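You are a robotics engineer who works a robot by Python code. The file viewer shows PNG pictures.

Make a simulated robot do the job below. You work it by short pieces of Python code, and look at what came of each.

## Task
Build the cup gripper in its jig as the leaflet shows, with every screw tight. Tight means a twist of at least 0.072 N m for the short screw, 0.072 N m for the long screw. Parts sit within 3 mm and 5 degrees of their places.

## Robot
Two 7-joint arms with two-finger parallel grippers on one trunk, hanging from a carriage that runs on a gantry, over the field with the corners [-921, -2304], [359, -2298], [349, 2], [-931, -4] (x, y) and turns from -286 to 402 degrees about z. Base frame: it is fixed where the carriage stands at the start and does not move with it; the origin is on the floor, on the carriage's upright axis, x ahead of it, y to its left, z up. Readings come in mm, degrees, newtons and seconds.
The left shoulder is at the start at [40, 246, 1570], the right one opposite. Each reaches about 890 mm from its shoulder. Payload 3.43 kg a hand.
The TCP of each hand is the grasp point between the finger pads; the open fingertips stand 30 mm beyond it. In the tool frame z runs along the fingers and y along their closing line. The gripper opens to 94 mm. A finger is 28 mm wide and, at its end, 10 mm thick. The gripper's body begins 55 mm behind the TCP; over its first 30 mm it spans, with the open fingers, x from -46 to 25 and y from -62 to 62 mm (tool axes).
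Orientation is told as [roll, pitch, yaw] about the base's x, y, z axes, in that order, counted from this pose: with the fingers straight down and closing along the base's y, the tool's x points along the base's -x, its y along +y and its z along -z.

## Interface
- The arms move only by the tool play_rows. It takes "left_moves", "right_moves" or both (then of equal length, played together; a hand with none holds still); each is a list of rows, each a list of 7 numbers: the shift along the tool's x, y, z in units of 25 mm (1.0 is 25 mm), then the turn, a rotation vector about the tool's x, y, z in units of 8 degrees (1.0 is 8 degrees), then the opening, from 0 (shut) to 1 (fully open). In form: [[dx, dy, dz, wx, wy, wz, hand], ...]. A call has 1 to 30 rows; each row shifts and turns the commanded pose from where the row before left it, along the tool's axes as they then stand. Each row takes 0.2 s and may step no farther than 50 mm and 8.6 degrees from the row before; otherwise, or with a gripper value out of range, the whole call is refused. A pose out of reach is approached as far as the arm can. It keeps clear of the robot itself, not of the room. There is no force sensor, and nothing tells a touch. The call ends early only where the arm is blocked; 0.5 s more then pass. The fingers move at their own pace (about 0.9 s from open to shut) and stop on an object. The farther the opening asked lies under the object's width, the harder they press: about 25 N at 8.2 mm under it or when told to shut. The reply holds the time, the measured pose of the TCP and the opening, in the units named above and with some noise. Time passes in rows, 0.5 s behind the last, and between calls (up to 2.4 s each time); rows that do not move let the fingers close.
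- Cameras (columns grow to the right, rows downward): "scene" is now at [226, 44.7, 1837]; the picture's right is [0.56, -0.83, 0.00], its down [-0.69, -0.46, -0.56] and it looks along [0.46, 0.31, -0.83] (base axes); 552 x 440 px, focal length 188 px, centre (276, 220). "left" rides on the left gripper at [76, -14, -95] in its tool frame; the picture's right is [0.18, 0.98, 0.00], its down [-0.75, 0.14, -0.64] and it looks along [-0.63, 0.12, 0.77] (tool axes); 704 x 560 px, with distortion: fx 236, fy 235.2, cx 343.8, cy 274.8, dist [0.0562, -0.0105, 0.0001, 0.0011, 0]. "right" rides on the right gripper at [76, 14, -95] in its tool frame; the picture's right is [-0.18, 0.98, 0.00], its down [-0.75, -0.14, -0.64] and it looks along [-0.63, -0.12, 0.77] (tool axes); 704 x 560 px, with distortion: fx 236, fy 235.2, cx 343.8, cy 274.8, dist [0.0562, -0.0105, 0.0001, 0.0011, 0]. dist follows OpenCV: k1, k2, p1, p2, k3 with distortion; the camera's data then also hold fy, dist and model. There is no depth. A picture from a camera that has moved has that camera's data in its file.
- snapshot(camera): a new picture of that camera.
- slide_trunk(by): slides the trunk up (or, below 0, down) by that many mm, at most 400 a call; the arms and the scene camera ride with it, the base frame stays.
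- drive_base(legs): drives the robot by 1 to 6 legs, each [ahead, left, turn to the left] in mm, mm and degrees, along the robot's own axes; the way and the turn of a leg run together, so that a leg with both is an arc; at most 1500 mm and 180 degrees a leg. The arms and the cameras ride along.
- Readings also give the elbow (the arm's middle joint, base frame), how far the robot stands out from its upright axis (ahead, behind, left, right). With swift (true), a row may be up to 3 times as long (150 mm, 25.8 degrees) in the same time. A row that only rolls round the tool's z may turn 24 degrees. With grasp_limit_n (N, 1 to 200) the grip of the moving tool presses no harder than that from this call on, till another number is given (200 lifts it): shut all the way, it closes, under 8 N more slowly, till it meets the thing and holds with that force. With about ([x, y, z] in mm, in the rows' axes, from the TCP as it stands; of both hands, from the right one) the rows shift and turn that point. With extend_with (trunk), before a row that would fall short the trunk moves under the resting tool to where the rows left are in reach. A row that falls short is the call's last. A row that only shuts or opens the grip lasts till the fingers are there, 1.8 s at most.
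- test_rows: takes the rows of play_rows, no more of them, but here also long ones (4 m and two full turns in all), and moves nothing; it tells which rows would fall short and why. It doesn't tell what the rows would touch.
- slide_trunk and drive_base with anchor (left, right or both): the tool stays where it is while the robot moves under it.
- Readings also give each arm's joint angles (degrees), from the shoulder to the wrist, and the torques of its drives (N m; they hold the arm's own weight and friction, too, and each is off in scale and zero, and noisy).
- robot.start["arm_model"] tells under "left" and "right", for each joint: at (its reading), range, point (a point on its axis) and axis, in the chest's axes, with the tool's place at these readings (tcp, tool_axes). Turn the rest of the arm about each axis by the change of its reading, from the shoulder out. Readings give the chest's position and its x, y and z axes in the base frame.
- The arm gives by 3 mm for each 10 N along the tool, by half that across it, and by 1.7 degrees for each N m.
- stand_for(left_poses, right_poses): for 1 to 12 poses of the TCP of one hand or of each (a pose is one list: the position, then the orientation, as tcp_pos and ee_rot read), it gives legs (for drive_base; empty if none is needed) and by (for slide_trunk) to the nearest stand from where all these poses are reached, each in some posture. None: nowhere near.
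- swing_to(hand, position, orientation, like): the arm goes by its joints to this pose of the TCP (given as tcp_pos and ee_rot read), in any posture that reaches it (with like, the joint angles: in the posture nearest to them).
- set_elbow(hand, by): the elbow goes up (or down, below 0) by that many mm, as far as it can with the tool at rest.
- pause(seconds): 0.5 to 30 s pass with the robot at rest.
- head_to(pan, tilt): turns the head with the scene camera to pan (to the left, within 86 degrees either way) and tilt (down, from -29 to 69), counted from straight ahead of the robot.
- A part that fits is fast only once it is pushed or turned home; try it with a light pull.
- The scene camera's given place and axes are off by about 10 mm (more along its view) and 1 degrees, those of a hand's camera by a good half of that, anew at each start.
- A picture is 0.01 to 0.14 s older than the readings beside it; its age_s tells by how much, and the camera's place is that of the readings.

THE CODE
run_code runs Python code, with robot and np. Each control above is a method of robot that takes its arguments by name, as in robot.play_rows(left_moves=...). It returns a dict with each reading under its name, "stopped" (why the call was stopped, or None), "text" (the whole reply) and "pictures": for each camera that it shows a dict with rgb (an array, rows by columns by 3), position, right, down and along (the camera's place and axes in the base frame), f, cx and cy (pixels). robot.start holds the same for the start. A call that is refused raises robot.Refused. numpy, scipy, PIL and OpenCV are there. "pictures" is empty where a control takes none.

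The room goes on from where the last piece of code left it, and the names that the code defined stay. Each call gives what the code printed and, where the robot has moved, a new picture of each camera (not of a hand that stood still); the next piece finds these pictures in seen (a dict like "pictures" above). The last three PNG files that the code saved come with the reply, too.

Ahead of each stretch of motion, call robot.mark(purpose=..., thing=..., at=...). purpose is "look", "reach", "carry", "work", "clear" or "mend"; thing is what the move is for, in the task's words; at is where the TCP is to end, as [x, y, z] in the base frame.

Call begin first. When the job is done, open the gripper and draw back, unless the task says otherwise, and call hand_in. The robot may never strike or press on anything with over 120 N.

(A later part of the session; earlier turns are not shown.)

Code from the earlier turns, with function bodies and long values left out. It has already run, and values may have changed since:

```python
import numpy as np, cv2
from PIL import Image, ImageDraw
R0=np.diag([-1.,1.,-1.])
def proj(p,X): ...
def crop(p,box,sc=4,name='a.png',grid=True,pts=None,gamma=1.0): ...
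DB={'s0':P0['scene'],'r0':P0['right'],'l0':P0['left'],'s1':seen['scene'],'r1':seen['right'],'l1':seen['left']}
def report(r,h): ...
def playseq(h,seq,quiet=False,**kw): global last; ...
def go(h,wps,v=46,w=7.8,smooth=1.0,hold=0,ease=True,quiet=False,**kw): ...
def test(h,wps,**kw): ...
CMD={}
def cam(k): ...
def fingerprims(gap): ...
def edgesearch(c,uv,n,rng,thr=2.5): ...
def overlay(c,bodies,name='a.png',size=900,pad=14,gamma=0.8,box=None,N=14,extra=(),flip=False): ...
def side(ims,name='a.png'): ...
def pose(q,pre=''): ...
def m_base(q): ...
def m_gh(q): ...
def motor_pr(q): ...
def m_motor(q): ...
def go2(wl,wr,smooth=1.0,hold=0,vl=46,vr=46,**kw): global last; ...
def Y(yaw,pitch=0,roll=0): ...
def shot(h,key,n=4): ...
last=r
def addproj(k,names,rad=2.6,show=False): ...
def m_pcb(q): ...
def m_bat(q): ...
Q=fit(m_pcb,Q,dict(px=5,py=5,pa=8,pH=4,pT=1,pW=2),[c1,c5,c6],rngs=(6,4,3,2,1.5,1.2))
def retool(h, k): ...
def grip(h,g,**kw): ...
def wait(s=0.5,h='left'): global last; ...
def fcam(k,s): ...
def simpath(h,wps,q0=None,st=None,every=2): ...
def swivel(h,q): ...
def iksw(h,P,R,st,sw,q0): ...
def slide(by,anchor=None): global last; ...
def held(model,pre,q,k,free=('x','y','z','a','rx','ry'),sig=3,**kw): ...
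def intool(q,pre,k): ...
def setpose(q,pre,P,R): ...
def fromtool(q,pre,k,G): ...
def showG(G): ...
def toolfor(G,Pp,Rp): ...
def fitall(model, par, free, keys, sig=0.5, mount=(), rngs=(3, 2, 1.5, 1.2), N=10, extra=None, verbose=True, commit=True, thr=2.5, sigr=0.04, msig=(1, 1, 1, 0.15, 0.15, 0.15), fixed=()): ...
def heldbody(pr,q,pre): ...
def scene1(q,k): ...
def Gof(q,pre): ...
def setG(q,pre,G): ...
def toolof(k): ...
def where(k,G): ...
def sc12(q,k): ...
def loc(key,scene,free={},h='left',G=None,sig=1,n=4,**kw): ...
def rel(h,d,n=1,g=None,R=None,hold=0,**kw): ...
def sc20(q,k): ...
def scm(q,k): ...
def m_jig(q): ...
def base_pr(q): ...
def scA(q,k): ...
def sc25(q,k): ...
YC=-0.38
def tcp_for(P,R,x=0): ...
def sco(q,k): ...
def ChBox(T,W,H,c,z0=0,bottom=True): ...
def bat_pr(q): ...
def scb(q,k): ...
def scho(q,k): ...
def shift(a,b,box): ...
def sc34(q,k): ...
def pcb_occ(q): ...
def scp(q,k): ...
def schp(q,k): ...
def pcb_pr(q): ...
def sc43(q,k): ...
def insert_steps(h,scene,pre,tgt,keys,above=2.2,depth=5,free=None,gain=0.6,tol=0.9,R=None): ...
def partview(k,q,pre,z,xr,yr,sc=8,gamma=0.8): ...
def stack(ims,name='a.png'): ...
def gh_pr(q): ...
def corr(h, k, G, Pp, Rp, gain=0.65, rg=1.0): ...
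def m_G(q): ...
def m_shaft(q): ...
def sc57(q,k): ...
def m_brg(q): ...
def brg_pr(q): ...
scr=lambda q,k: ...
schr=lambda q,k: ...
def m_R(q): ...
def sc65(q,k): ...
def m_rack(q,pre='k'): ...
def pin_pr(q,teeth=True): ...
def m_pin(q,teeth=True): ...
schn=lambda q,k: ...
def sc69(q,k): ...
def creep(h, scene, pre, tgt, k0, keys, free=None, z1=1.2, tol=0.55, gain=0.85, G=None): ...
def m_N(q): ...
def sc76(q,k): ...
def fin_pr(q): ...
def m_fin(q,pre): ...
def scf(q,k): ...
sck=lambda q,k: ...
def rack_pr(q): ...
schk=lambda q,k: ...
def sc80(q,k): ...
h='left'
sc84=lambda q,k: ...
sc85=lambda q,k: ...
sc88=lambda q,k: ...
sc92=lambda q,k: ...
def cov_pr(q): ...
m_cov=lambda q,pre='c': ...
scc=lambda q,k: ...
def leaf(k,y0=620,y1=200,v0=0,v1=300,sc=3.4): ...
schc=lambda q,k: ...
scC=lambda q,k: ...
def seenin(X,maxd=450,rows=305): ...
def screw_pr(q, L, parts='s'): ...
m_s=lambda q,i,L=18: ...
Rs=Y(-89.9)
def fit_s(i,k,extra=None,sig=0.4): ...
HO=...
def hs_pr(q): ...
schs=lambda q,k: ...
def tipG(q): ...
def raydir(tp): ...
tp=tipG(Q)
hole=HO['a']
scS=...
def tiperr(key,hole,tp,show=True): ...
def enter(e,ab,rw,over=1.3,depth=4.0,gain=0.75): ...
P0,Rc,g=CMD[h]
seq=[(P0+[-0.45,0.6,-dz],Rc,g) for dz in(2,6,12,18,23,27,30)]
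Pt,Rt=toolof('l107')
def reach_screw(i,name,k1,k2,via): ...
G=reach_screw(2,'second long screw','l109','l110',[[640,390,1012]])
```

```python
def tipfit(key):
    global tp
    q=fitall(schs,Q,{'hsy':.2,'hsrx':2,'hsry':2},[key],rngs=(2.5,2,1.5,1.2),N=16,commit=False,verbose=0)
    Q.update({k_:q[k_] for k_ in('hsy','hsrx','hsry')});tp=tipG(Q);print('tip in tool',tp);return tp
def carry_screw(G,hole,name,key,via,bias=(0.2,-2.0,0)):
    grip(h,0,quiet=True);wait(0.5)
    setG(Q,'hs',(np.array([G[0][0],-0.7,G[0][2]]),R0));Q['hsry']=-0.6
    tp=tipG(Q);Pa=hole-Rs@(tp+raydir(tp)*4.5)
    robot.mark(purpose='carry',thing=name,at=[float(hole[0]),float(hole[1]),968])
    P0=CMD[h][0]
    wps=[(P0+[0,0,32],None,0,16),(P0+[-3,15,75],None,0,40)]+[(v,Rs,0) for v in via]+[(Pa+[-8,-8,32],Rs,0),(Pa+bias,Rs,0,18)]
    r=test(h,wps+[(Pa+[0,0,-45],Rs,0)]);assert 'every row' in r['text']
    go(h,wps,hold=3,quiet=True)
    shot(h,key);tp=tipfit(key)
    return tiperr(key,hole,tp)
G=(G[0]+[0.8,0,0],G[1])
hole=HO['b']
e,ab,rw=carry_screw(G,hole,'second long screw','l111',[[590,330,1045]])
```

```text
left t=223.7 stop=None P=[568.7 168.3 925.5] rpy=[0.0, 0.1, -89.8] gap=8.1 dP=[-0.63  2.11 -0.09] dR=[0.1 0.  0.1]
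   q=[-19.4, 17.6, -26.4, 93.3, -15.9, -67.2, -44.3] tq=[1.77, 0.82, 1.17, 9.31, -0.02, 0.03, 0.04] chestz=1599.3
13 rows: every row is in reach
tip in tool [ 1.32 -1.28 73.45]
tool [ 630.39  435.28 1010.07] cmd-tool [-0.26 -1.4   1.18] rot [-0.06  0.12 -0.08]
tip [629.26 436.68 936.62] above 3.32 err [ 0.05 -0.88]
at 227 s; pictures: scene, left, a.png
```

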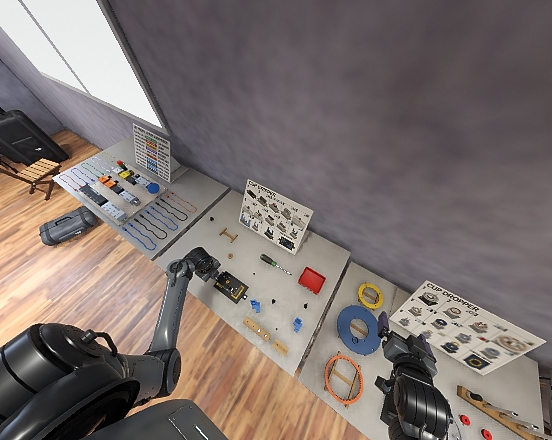

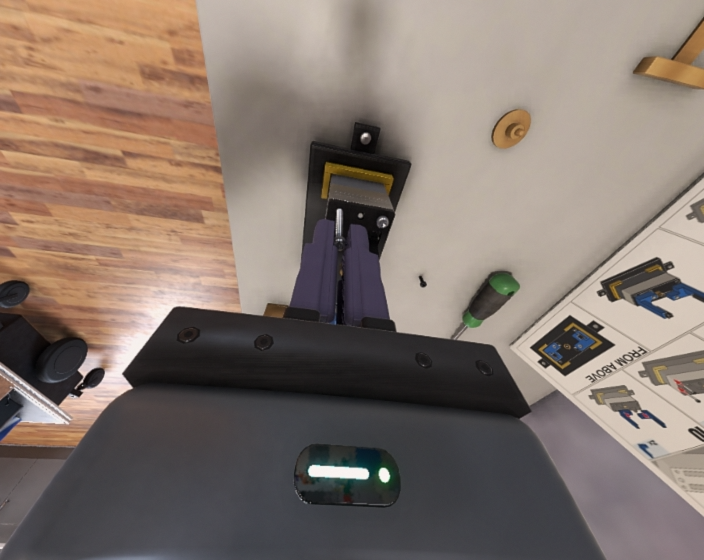

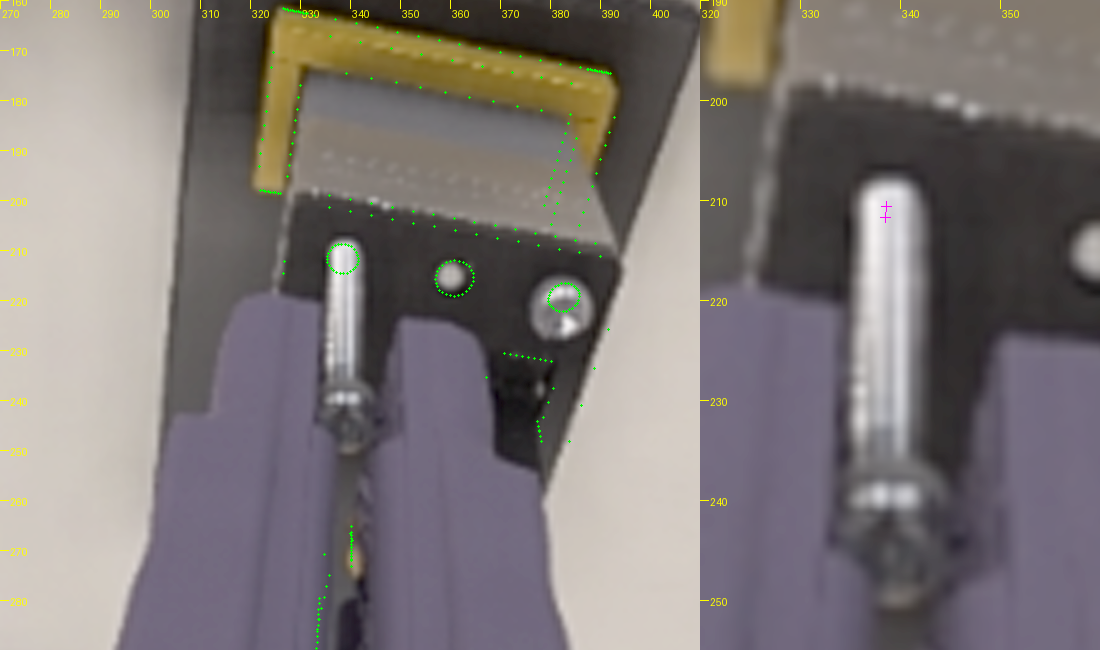

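```python
tp=tp+[0,0.35,0]
enter(np.array([-0.45,-1.0]),ab,rw,over=1.0)
e,ab,rw=tiperr('l112',hole,tp)
```

```text
left t=228.3 stop=None P=[ 630.1  433.7 1004. ] rpy=[0.0, 0.1, -89.8] gap=8.1 dP=[0.03 2.53 1.07] dR=[0.1 0.  0.1]
   q=[-10.0, 0.1, 39.8, 92.5, -50.8, -81.6, -78.7] tq=[3.69, 6.76, 1.03, 10.26, -0.03, -0.01, 0.02] chestz=1599.3
tool [ 630.06  433.62 1002.25] cmd-tool [ 0.01 -2.45  0.68] rot [-0.11  0.14 -0.13]
tip [629.3  435.08 928.8 ] above -4.5 err [ 0.51 -2.83]
at 228 s; pictures: scene, left, a.png
```

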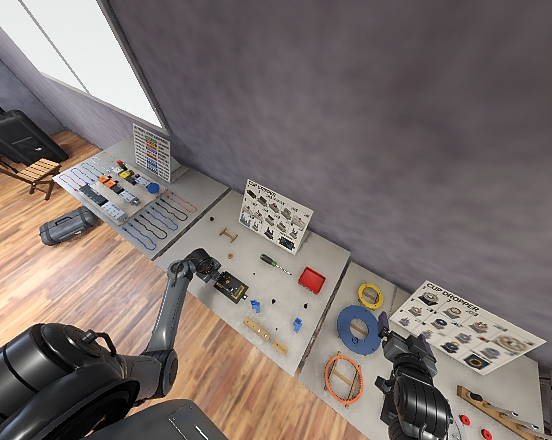

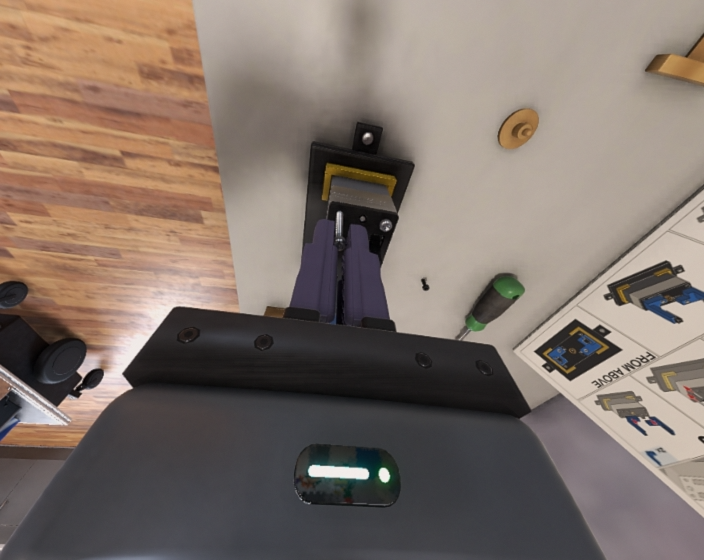

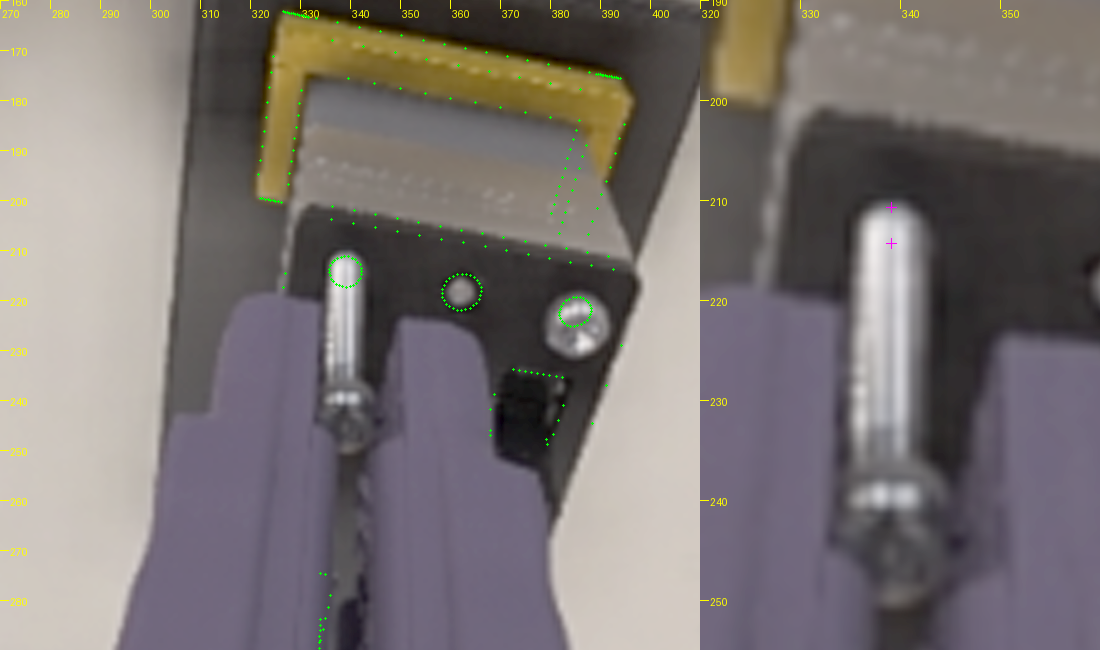

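```python
def feed_release(name,d,D,key):
    P0,Rc,g=CMD[h]
    seq=[(P0+[d[0],d[1],-D*f],Rc,g) for f in(0.07,0.2,0.42,0.65,0.85,1.0)]
    playseq(h,seq+[seq[-1]])
    robot.mark(purpose='clear',thing=name,at=[float(x) for x in CMD[h][0]+[0,0,30]])
    grip(h,18,quiet=True)
    q=loc(key,scS,{},verbose=0)
    return crop(DB[key],(290,205,400,270),8,'b.png',gamma=0.6,pts=proj(cam(key),[hole+[0,0,d] for d in(0,5,10)]))
feed_release('second long screw',(-0.1,-0.1),33,'l113')
G=reach_screw(1,'third long screw','l114','l115',[[612,390,1010]])
```

```text
left t=229.8 stop=None P=[630.5 433.5 970. ] rpy=[0.0, 0.1, -89.8] gap=8.1 dP=[0.53 2.43 0.07] dR=[0.1 0.  0.1]
   q=[-12.1, 5.4, 32.4, 86.3, -44.4, -74.3, -77.6] tq=[3.51, 7.6, 2.05, 9.91, -0.15, 0.11, 0.01] chestz=1599.3
tool [630.58 432.85 969.66] cmd-tool [-0.61 -1.79  0.26] rot [-0.14  0.17 -0.09]
11 rows: every row is in reach
in tool [ 0.36  1.19 46.56] [-0.51  2.23 89.82]
cmd-tool [ 1.87 -1.84 -1.05]
in tool [-0.51  0.16 28.92] [-1.12  3.49 89.73]
cmd-tool [ 1.57 -1.6  -0.08]
at 235 s; pictures: scene, left, b.png, a.png
```

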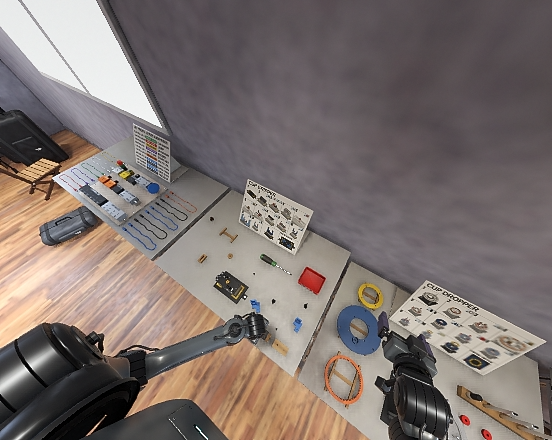

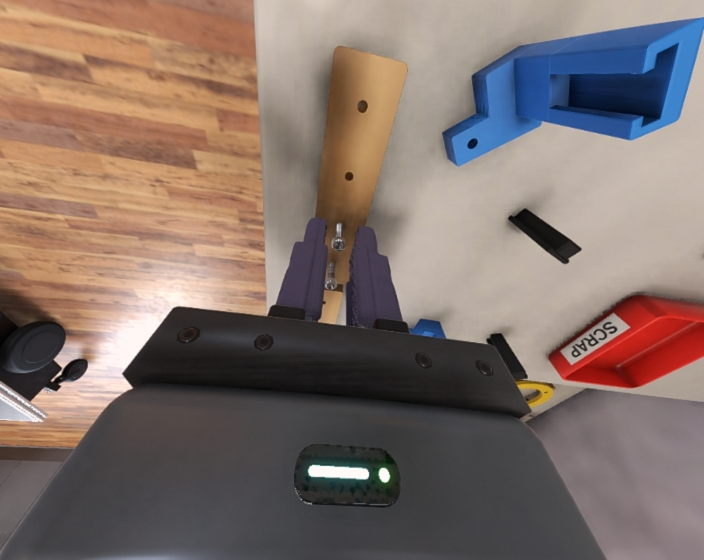

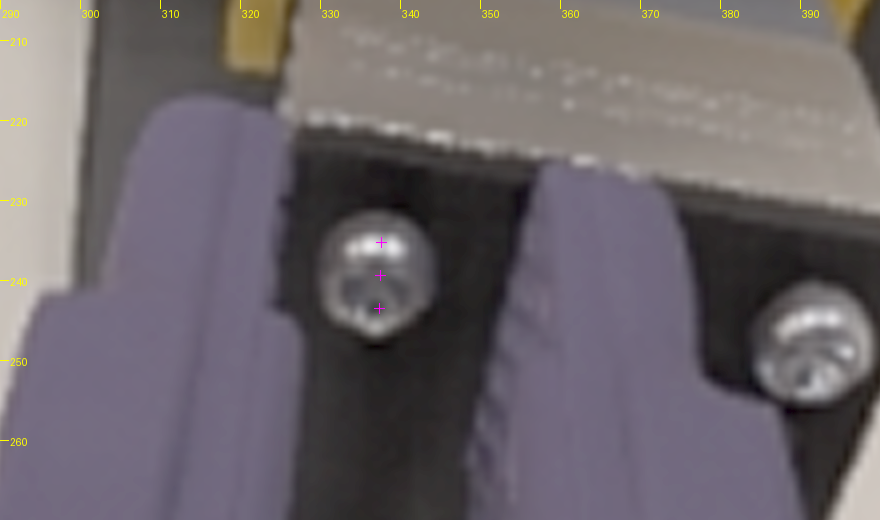

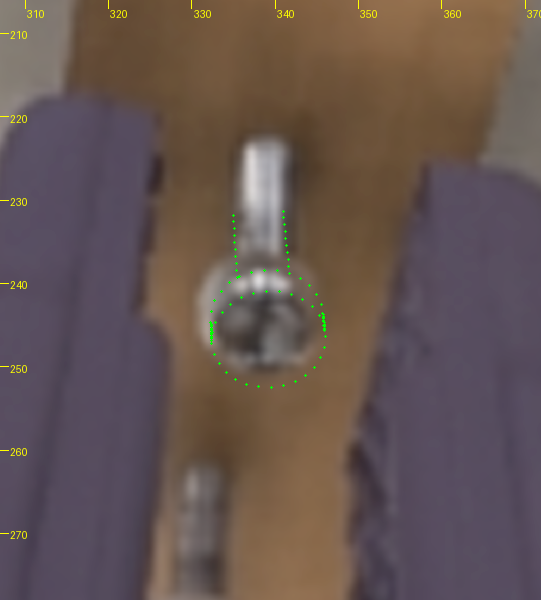

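```python
G=(np.array([0.9,-0.4,29.0]),G[1])
hole=HO['c']
e,ab,rw=carry_screw(G,hole,'third long screw','l116',[[592,245,1040]],bias=(0.3,-2.0,0.3))
```

```text
left t=235.8 stop=None P=[567.7 135.8 925.3] rpy=[0.0, 0.1, -89.8] gap=8.2 dP=[-2.05  2.79 -0.15] dR=[0.1 0.  0.1]
   q=[-17.8, 15.2, -31.2, 91.9, -8.3, -68.6, -47.8] tq=[1.84, -0.51, 0.62, 9.48, -0.02, -0.02, 0.03] chestz=1599.5
12 rows: every row is in reach
tip in tool [-0.18 -1.11 72.99]
tool [ 665.69  333.32 1011.41] cmd-tool [ 1.01 -3.57 -0.31] rot [ 0.11  0.29 -0.09]
tip [664.95 333.01 938.42] above 5.12 err [ 0.69 -0.51]
at 239 s; pictures: scene, left, a.png
```

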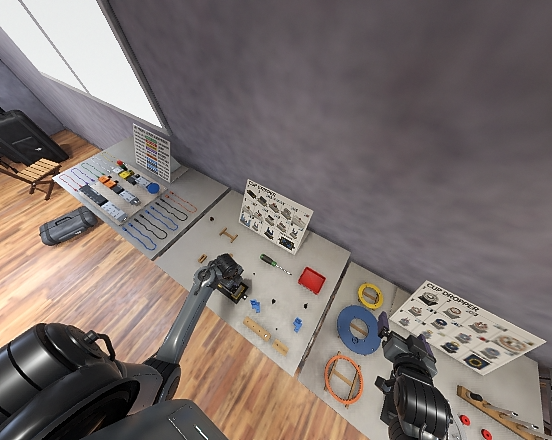

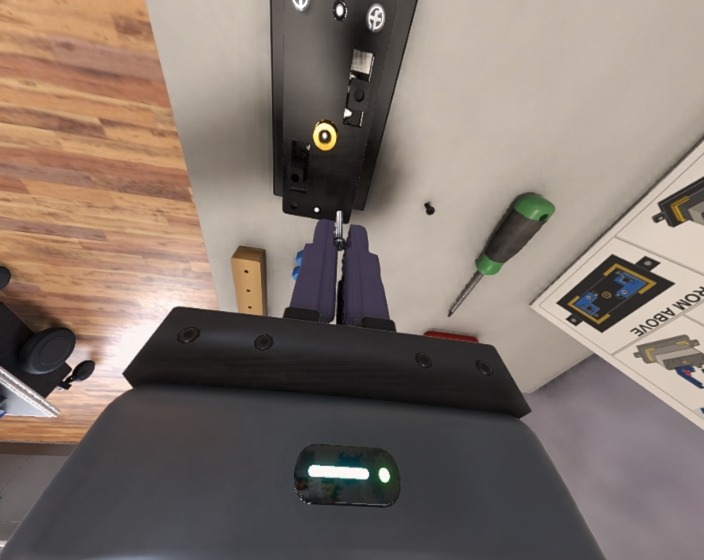

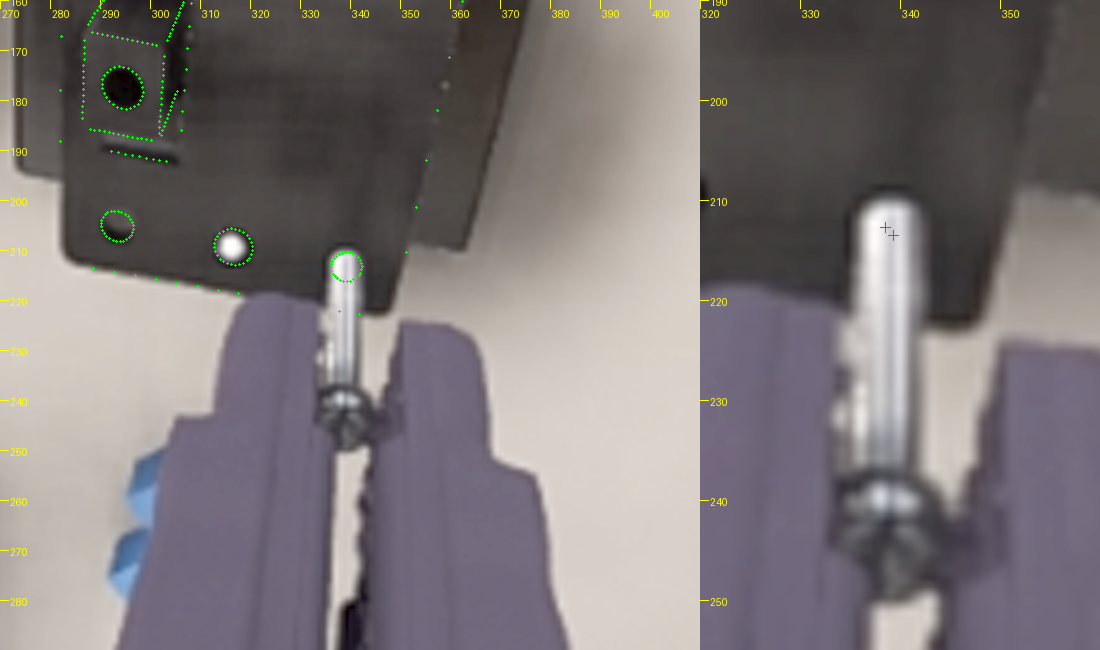

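```python
tp=tp+[0,0.35,0]
enter(np.array([-0.2,0.35]),ab,rw,over=1.0,gain=1)
e,ab,rw=tiperr('l117',hole,tp)
```

```text
left t=240.2 stop=None P=[ 666.7  328.2 1002.6] rpy=[0.1, 0.0, -89.9] gap=8.2 dP=[-0.21  0.96  1.62] dR=[ 0.  -0.1  0. ]
   q=[-13.0, -0.7, 19.5, 96.7, -32.9, -82.9, -76.4] tq=[4.04, 3.26, 0.43, 9.43, -0.02, 0.26, 0.05] chestz=1599.6
tool [ 666.57  329.05 1001.81] cmd-tool [ 0.33 -1.81 -0.83] rot [ 0.06  0.07 -0.05]
tip [665.89 328.79 928.83] above -4.47 err [ 0.38 -0.76]
at 240 s; pictures: scene, left, a.png
```

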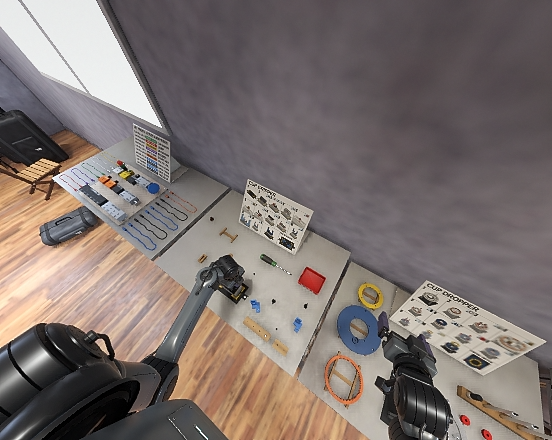

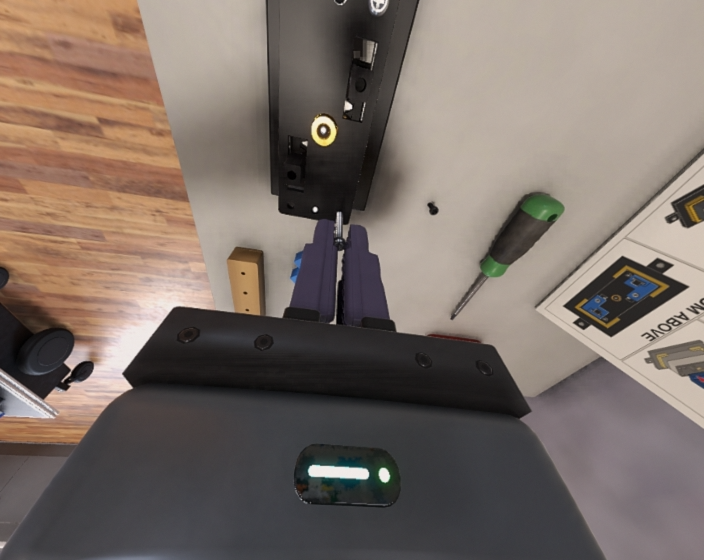

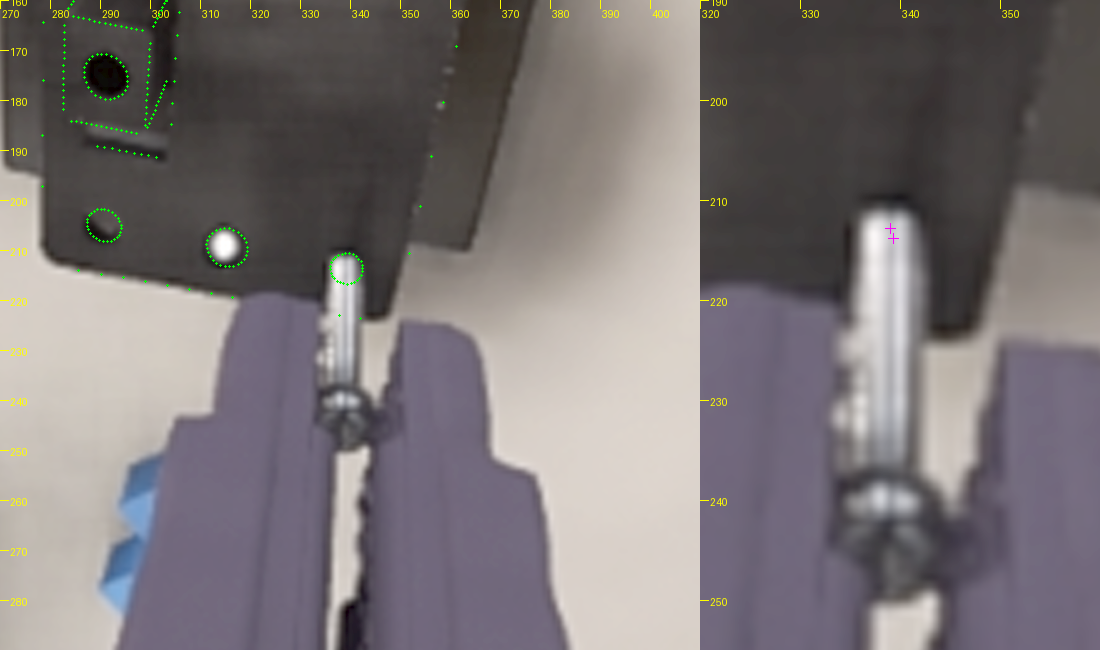

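```python
rel(h,(-0.1,0.4,-4),2,hold=1,quiet=True)
e,ab,rw=tiperr('l118',hole,tp,show=False)
assert ab<-7.2
feed_release('third long screw',(0,0),29,'l119')
G=reach_screw(0,'fourth long screw','l120','l121',[[622,290,1010]])
```

```text
tool [ 669.18  330.98 1001.31] cmd-tool [-2.38 -3.33 -4.33] rot [-0.03  0.35 -0.12]
tip [668.87 330.84 928.32] above -4.98 err [-2.54 -3.04]
Traceback (most recent call last):
  File "code149", line 3, in <module>
    assert ab<-7.2
           ^^^^^^^
AssertionError
at 241 s; pictures: scene
```

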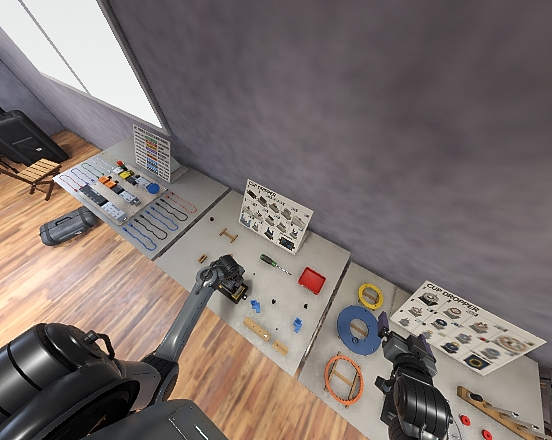

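```python
report(last,h)
side([crop(DB[k],(305,195,365,260),10,None,gamma=0.6,pts=proj(cam(k),[hole,hole-[0,0,4.8]])) for k in('l117','l118')],'a.png')
```

```text
left t=241.0 stop=None P=[ 668.5  330.7 1001.6] rpy=[0.3, 0.1, -89.9] gap=8.2 dP=[1.69 3.06 4.62] dR=[ 0.1 -0.3 -0. ]
   q=[-12.8, -0.3, 19.3, 96.2, -32.8, -82.5, -76.3] tq=[2.1, 1.66, 0.28, 5.25, -0.14, 0.24, 0.01] chestz=1599.6
at 241 s; pictures: a.png
```

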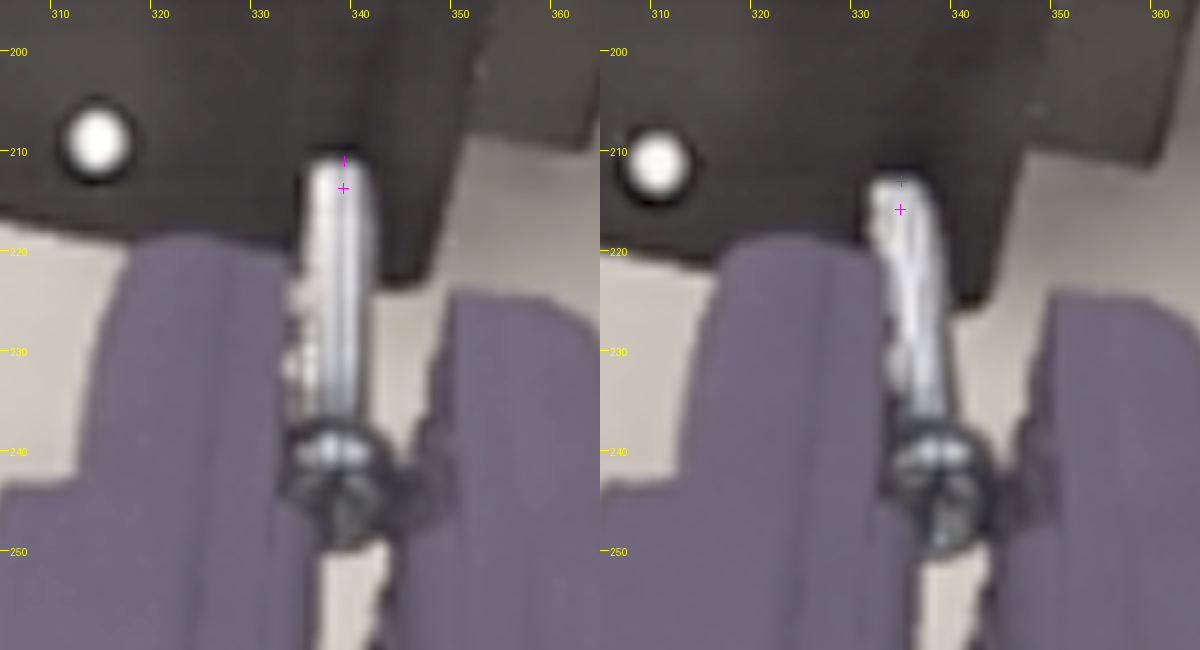

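```python
robot.mark(purpose='mend',thing='third long screw',at=[666,329,998])
P0,Rc,g=CMD[h]
seq=[(P0+d,Rc,g) for d in([-0.3,-0.2,3],[-0.8,-0.7,4.6],[-0.9,-0.8,4.6],[-0.9,-0.8,3.4],[-0.9,-0.8,2.2],[-0.9,-0.8,1.2])]
playseq(h,seq+[seq[-1]]*2)
e,ab,rw=tiperr('l119',hole,tp,show=False)
side([crop(DB[k],(305,195,365,260),10,None,gamma=0.6,pts=proj(cam(k),[hole,hole-[0,0,4.8]])) for k in('l117','l119')],'a.png')
```

```text
left t=242.7 stop=None P=[ 665.6  328.5 1001.8] rpy=[0.3, 0.0, -89.9] gap=8.2 dP=[-0.31  1.66  3.62] dR=[ 0.  -0.3  0. ]
   q=[-13.2, -0.5, 19.3, 96.6, -32.9, -82.5, -76.2] tq=[1.71, 2.77, 0.24, 6.39, 0.04, 0.13, 0.05] chestz=1599.6
tool [ 666.9   329.15 1001.56] cmd-tool [-0.99 -2.3  -3.38] rot [-0.04  0.25 -0.04]
tip [666.46 329.01 928.57] above -4.73 err [-0.16 -1.1 ]
at 243 s; pictures: scene, a.png
```

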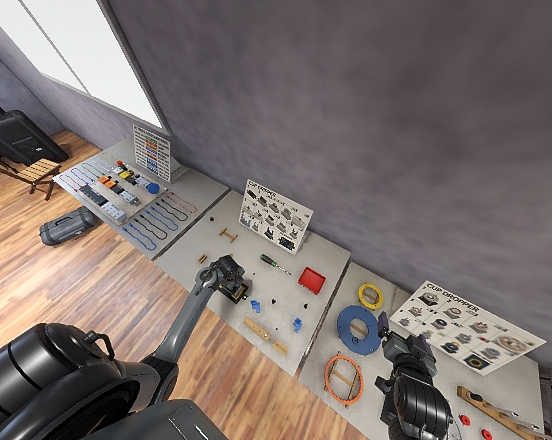

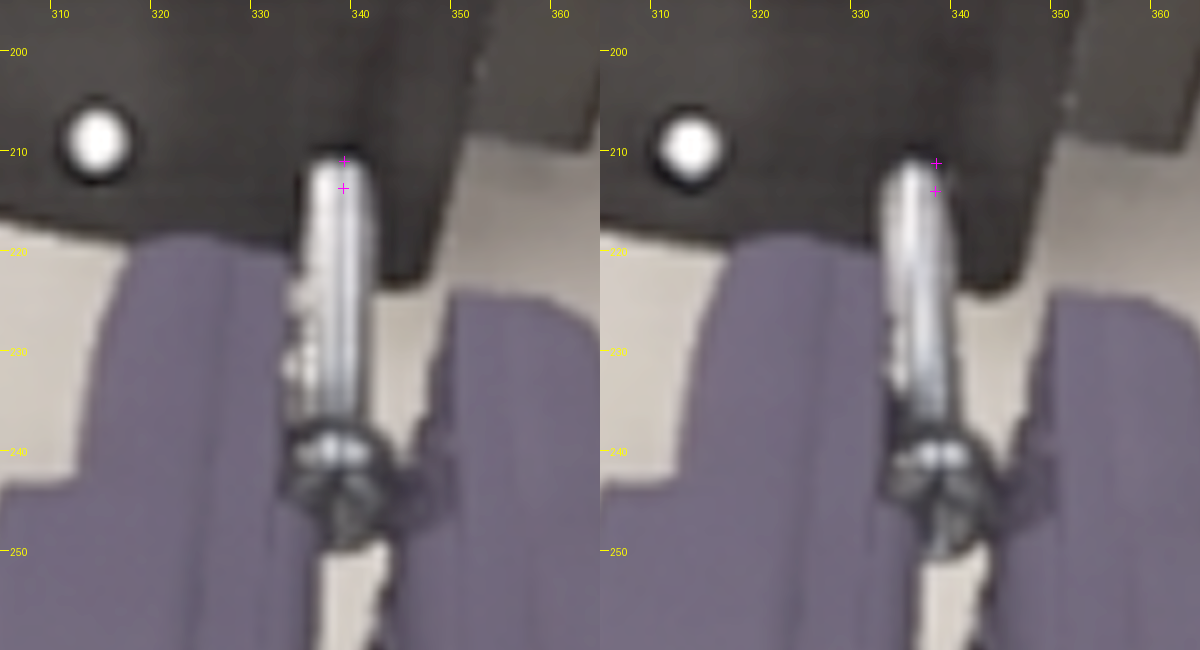

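```python
ims=[]
for k,hh in [('l105','a'),('l106','a'),('l111','b'),('l112','b'),('l116','c'),('l117','c'),('l118','c'),('l119','c')]:
    im=crop(DB[k],(328,202,348,224),18,None,gamma=0.55,grid=False);d=ImageDraw.Draw(im)
    a=np.linspace(0,2*np.pi,24);uv=proj(cam(k),HO[hh]+2.45*np.stack([np.cos(a),np.sin(a),0*a],1))
    for u,v in uv: x=(u-328)*18;y=(v-202)*18;d.ellipse([x-1,y-1,x+1,y+1],fill=(0,255,0))
    d.text((3,3),k,fill=(255,255,0));ims.append(im)
side(ims[:4],'a.png');side(ims[4:],'b.png')
```

```text
at 243 s; pictures: a.png, b.png
```

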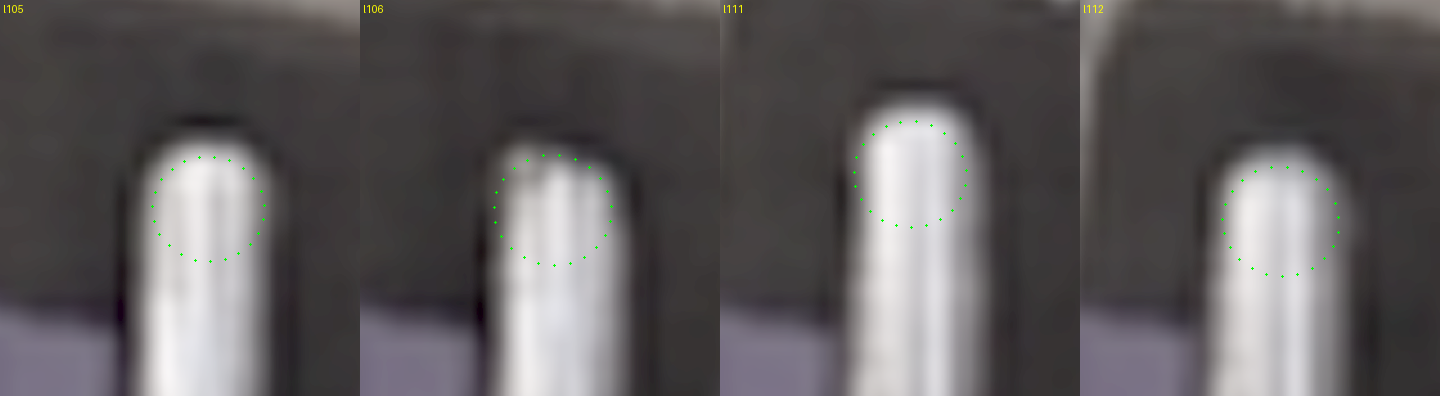

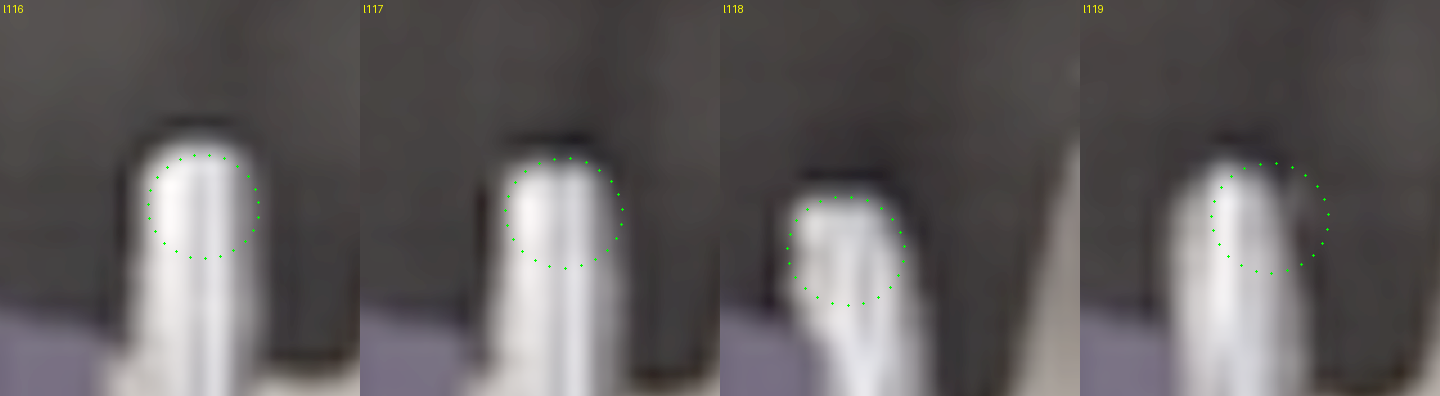

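```python
P0,Rc,g=CMD[h]
seq=[(P0+d,Rc,g) for d in([0.7,0,2.5],[1.4,0.1,4.8],[2.6,0.4,5.0])]
playseq(h,seq+[seq[-1]]*3)
e,ab,rw=tiperr('l120',hole,tp,show=False)
def tipims(ks,name='a.png'):
    ims=[]
    for k,hh in ks:
        im=crop(DB[k],(324,200,352,254),13,None,gamma=0.55,grid=False);d=ImageDraw.Draw(im)
        a=np.linspace(0,2*np.pi,24);uv=proj(cam(k),hh+2.45*np.stack([np.cos(a),np.sin(a),0*a],1))
        for u,v in uv: x=(u-324)*13;y=(v-200)*13;d.ellipse([x-1,y-1,x+1,y+1],fill=(0,255,0))
        for v in range(205,250,5): d.line([(0,(v-200)*13),(10,(v-200)*13)],fill=(255,255,0))
        d.text((3,3),k,fill=(255,255,0));ims.append(im)
    side(ims,name)
tipims([(k,hole) for k in('l116','l117','l119','l120')])
```

```text
left t=244.0 stop=None P=[ 668.1  329.3 1003.9] rpy=[0.2, -0.1, -89.9] gap=8.2 dP=[-0.41  2.06  0.72] dR=[-0.1 -0.2  0. ]
   q=[-12.8, -0.9, 20.0, 96.7, -33.3, -83.2, -76.4] tq=[4.44, 4.05, 0.49, 10.38, 0.01, 0.1, 0.06] chestz=1599.5
tool [ 668.05  329.79 1003.43] cmd-tool [ 0.45 -2.54 -0.25] rot [ 0.04  0.23 -0.18]
tip [667.58 329.56 930.44] above -2.86 err [-1.4  -0.78]
at 244 s; pictures: scene, a.png
```

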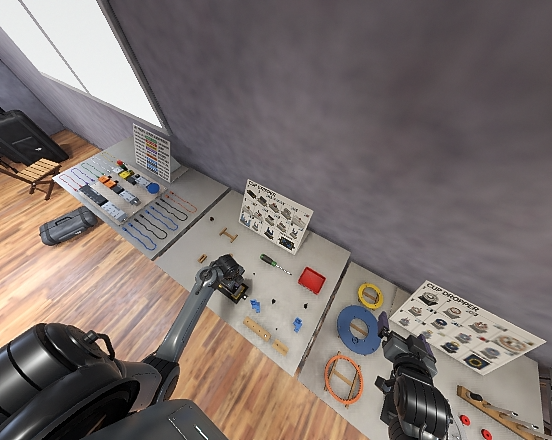

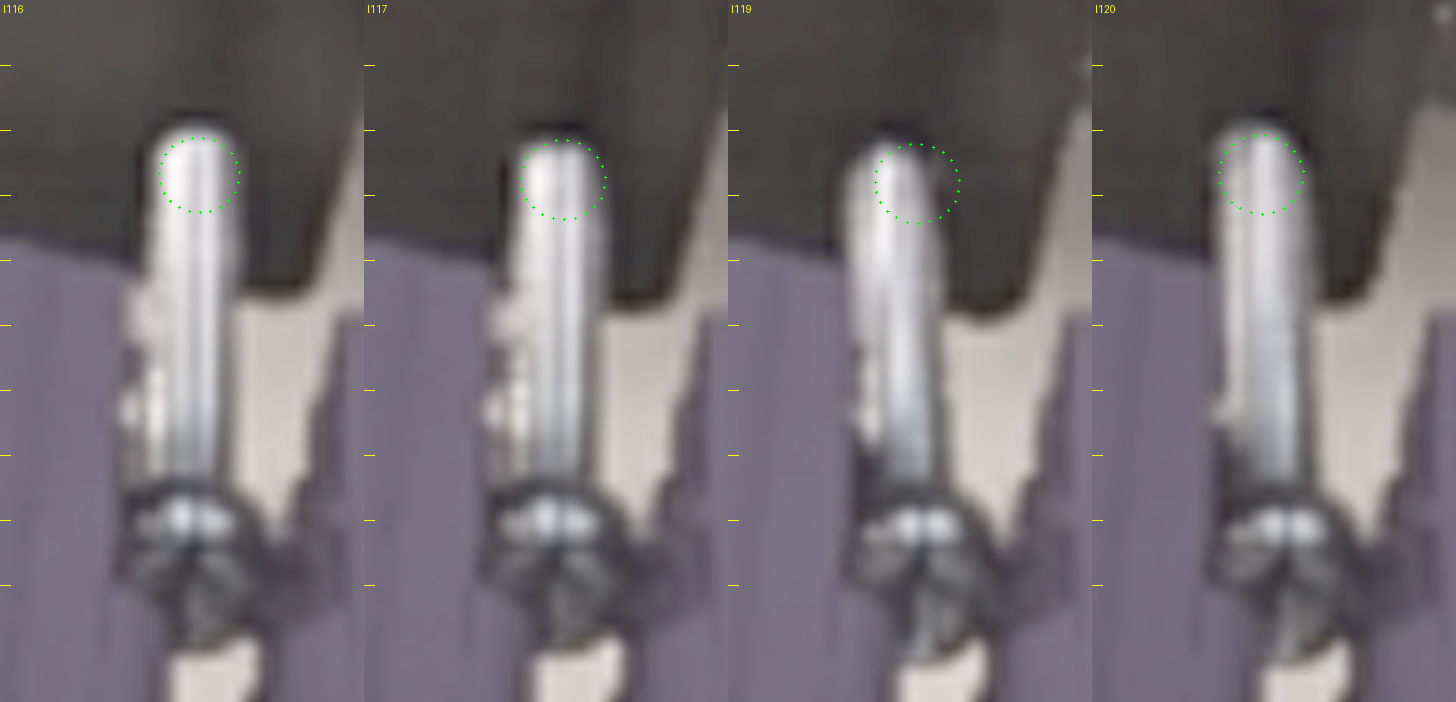

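```python
P0,Rc,g=CMD[h]
seq=[(P0+d,Rc,g) for d in([0.0,0.35,-0.8],[0.0,0.45,-2],[0,0.45,-3.2],[-0.2,0.45,-4.6])]
playseq(h,seq+[seq[-1]]*2)
e,ab,rw=tiperr('l121',hole,tp,show=False)
tipims([(k,hole) for k in('l117','l119','l120','l121')])
```

```text
left t=245.3 stop=None P=[ 666.9  330.1 1000. ] rpy=[0.2, -0.1, -89.9] gap=8.2 dP=[-1.41  2.41  1.42] dR=[-0.1 -0.2  0. ]
   q=[-12.8, -0.3, 19.4, 95.9, -32.9, -82.4, -76.2] tq=[4.65, 3.17, 0.88, 10.46, -0.07, -0.07, 0.04] chestz=1599.5
tool [667.86 329.93 999.07] cmd-tool [ 0.45 -2.24 -0.49] rot [-0.01  0.15  0.01]
tip [667.29 329.76 926.09] above -7.21 err [-0.84 -3.  ]
at 245 s; pictures: scene, left, a.png
```

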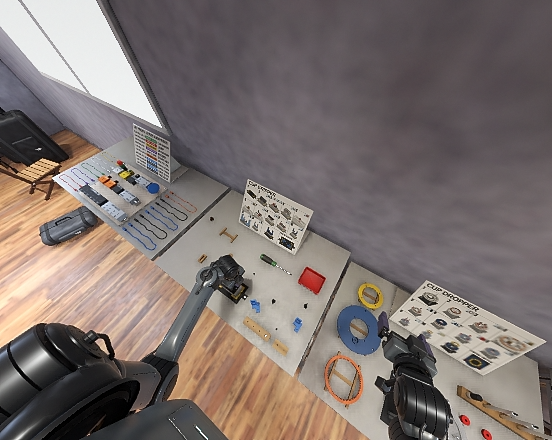

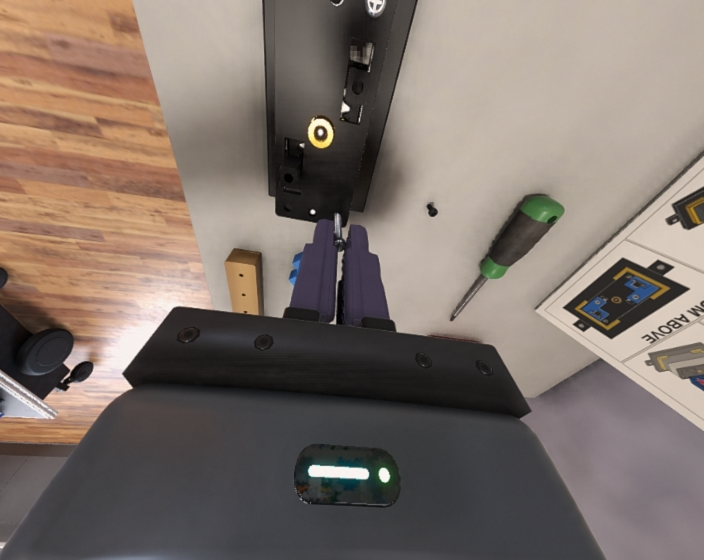

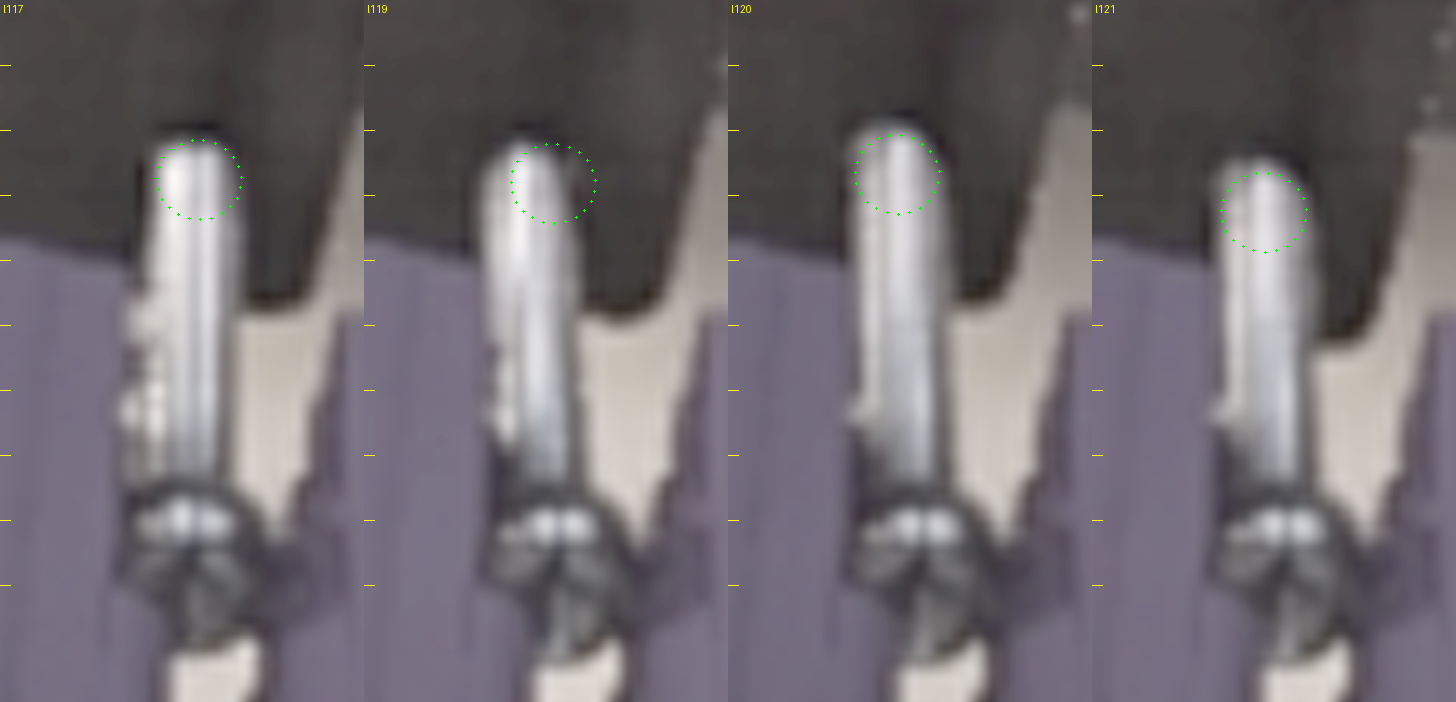

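```python
robot.mark(purpose='carry',thing='third long screw',at=[666,329,969.5])
P0,Rc,g=CMD[h]
seq=[(P0+[-1.6*a,-0.6*a,-29.5*f],Rc,g) for a,f in((.25,.08),(.6,.22),(.9,.43),(1,.65),(1,.85),(1,1))]
playseq(h,seq+[seq[-1]])
e,ab,rw=tiperr('l122',hole,tp,show=False)
assert ab<-34
robot.mark(purpose='clear',thing='third long screw',at=[666,329,1000])
grip(h,18,quiet=True)
q=loc('l123',scS,{},verbose=0)
crop(DB['l123'],(290,205,400,270),8,'b.png',gamma=0.6,pts=proj(cam('l123'),[hole+[0,0,d] for d in(0,5,10)]))
G=reach_screw(0,'fourth long screw','l124','l125',[[622,290,1010]])
```

```text
left t=246.9 stop=None P=[667.  327.4 968.6] rpy=[0.2, 0.0, -89.9] gap=8.2 dP=[ 0.29  0.31 -0.48] dR=[ 0.  -0.2  0. ]
   q=[-12.9, 2.5, 15.2, 90.4, -27.2, -77.1, -77.7] tq=[4.68, 2.86, 1.24, 10.1, -0.19, 0.12, -0.01] chestz=1599.3
tool [666.55 328.19 968.39] cmd-tool [ 0.16 -1.09  0.69] rot [ 0.07  0.17 -0.11]
tip [666.   327.92 895.41] above -37.89 err [  2.51 -15.48]
tool [666.45 328.07 969.14] cmd-tool [ 0.26 -0.98 -0.06] rot [ 0.07  0.16 -0.03]
10 rows: every row is in reach
in tool [ 0.51  0.03 46.99] [ 0.22  0.36 89.89]
cmd-tool [ 1.08 -1.3  -1.49]
in tool [ 0.49  0.08 29.85] [ 0.16  0.2  89.8 ]
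cmd-tool [ 0.88 -1.22 -1.44]
at 251 s; pictures: scene, left, b.png, a.png
```

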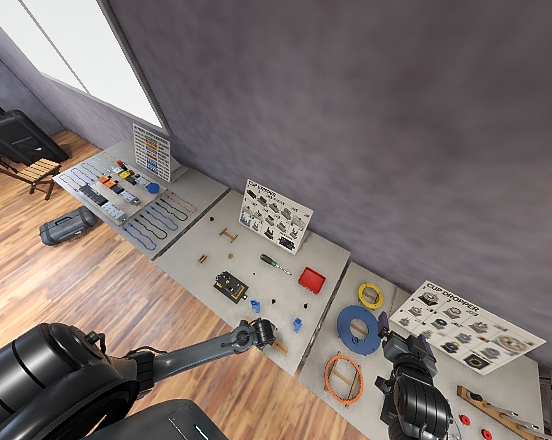

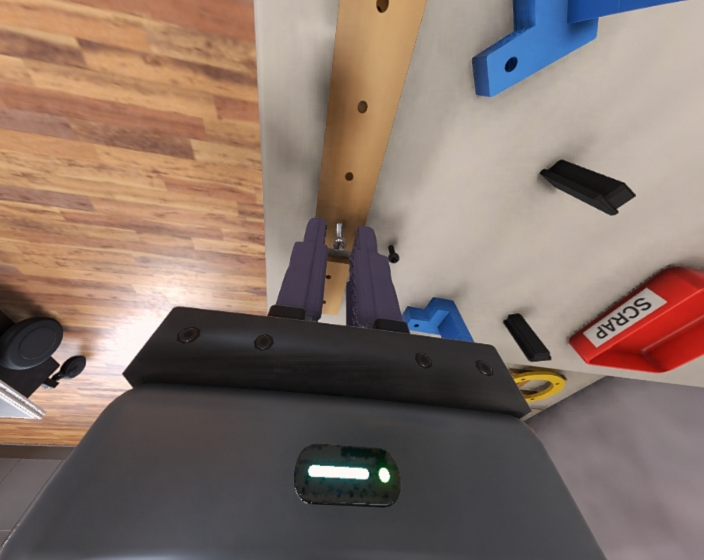

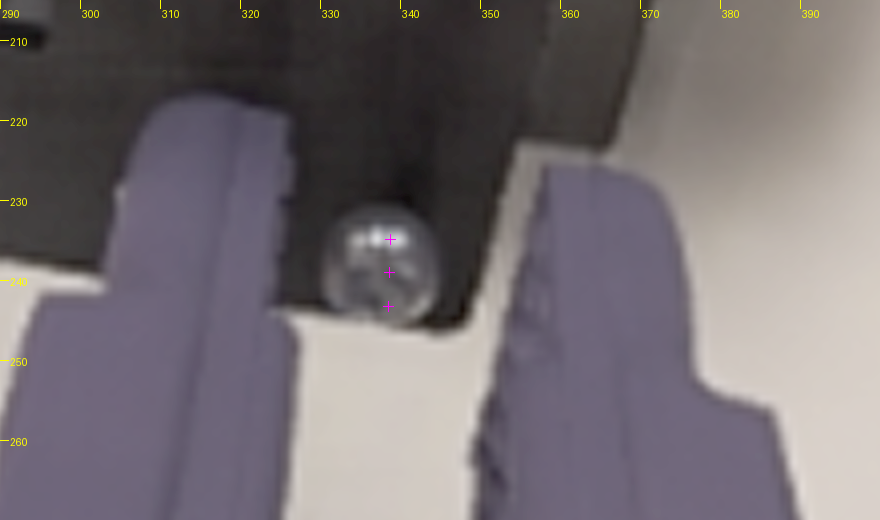

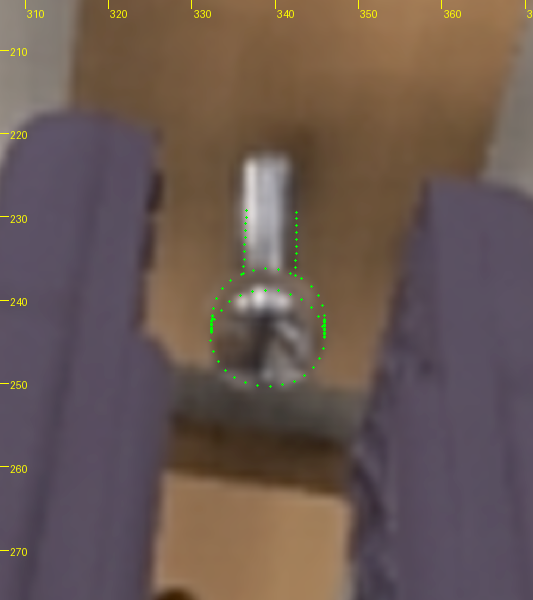

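```python
Pg,Rg=pose(Q,'G')
HG={n:np.r_[(Pg+Rg@[sx*52.15,sy*18.05,0])[:2],933.3] for n,(sx,sy) in dict(a=(-1,1),b=(-1,-1),c=(1,1),d=(1,-1)).items()}
hole=HG['d']*0.7+HO['d']*0.3;print(hole)
e,ab,rw=carry_screw(G,hole,'fourth long screw','l126',[[582,235,1040]],bias=(0.3,-3.8,0.3))
tipims([('l126',hole)],'b.png')
```

```text
[629.74 329.8  933.3 ]
left t=252.3 stop=None P=[568.6 101.  926.2] rpy=[0.2, 0.0, -89.9] gap=8.5 dP=[-0.42  1.71  1.19] dR=[ 0.  -0.2  0. ]
   q=[-16.1, 12.8, -35.9, 90.3, -1.5, -69.6, -50.6] tq=[2.0, -2.27, 0.33, 9.58, -0.02, 0.0, 0.03] chestz=1599.3
12 rows: every row is in reach
tip in tool [ 0.36 -0.7  73.85]
tool [ 628.89  329.67 1012.54] cmd-tool [ 1.57 -1.62 -0.59] rot [ 0.05  0.24 -0.06]
tip [628.51 329.97 938.69] above 5.39 err [0.87 2.32]
at 255 s; pictures: scene, left, a.png, b.png
```

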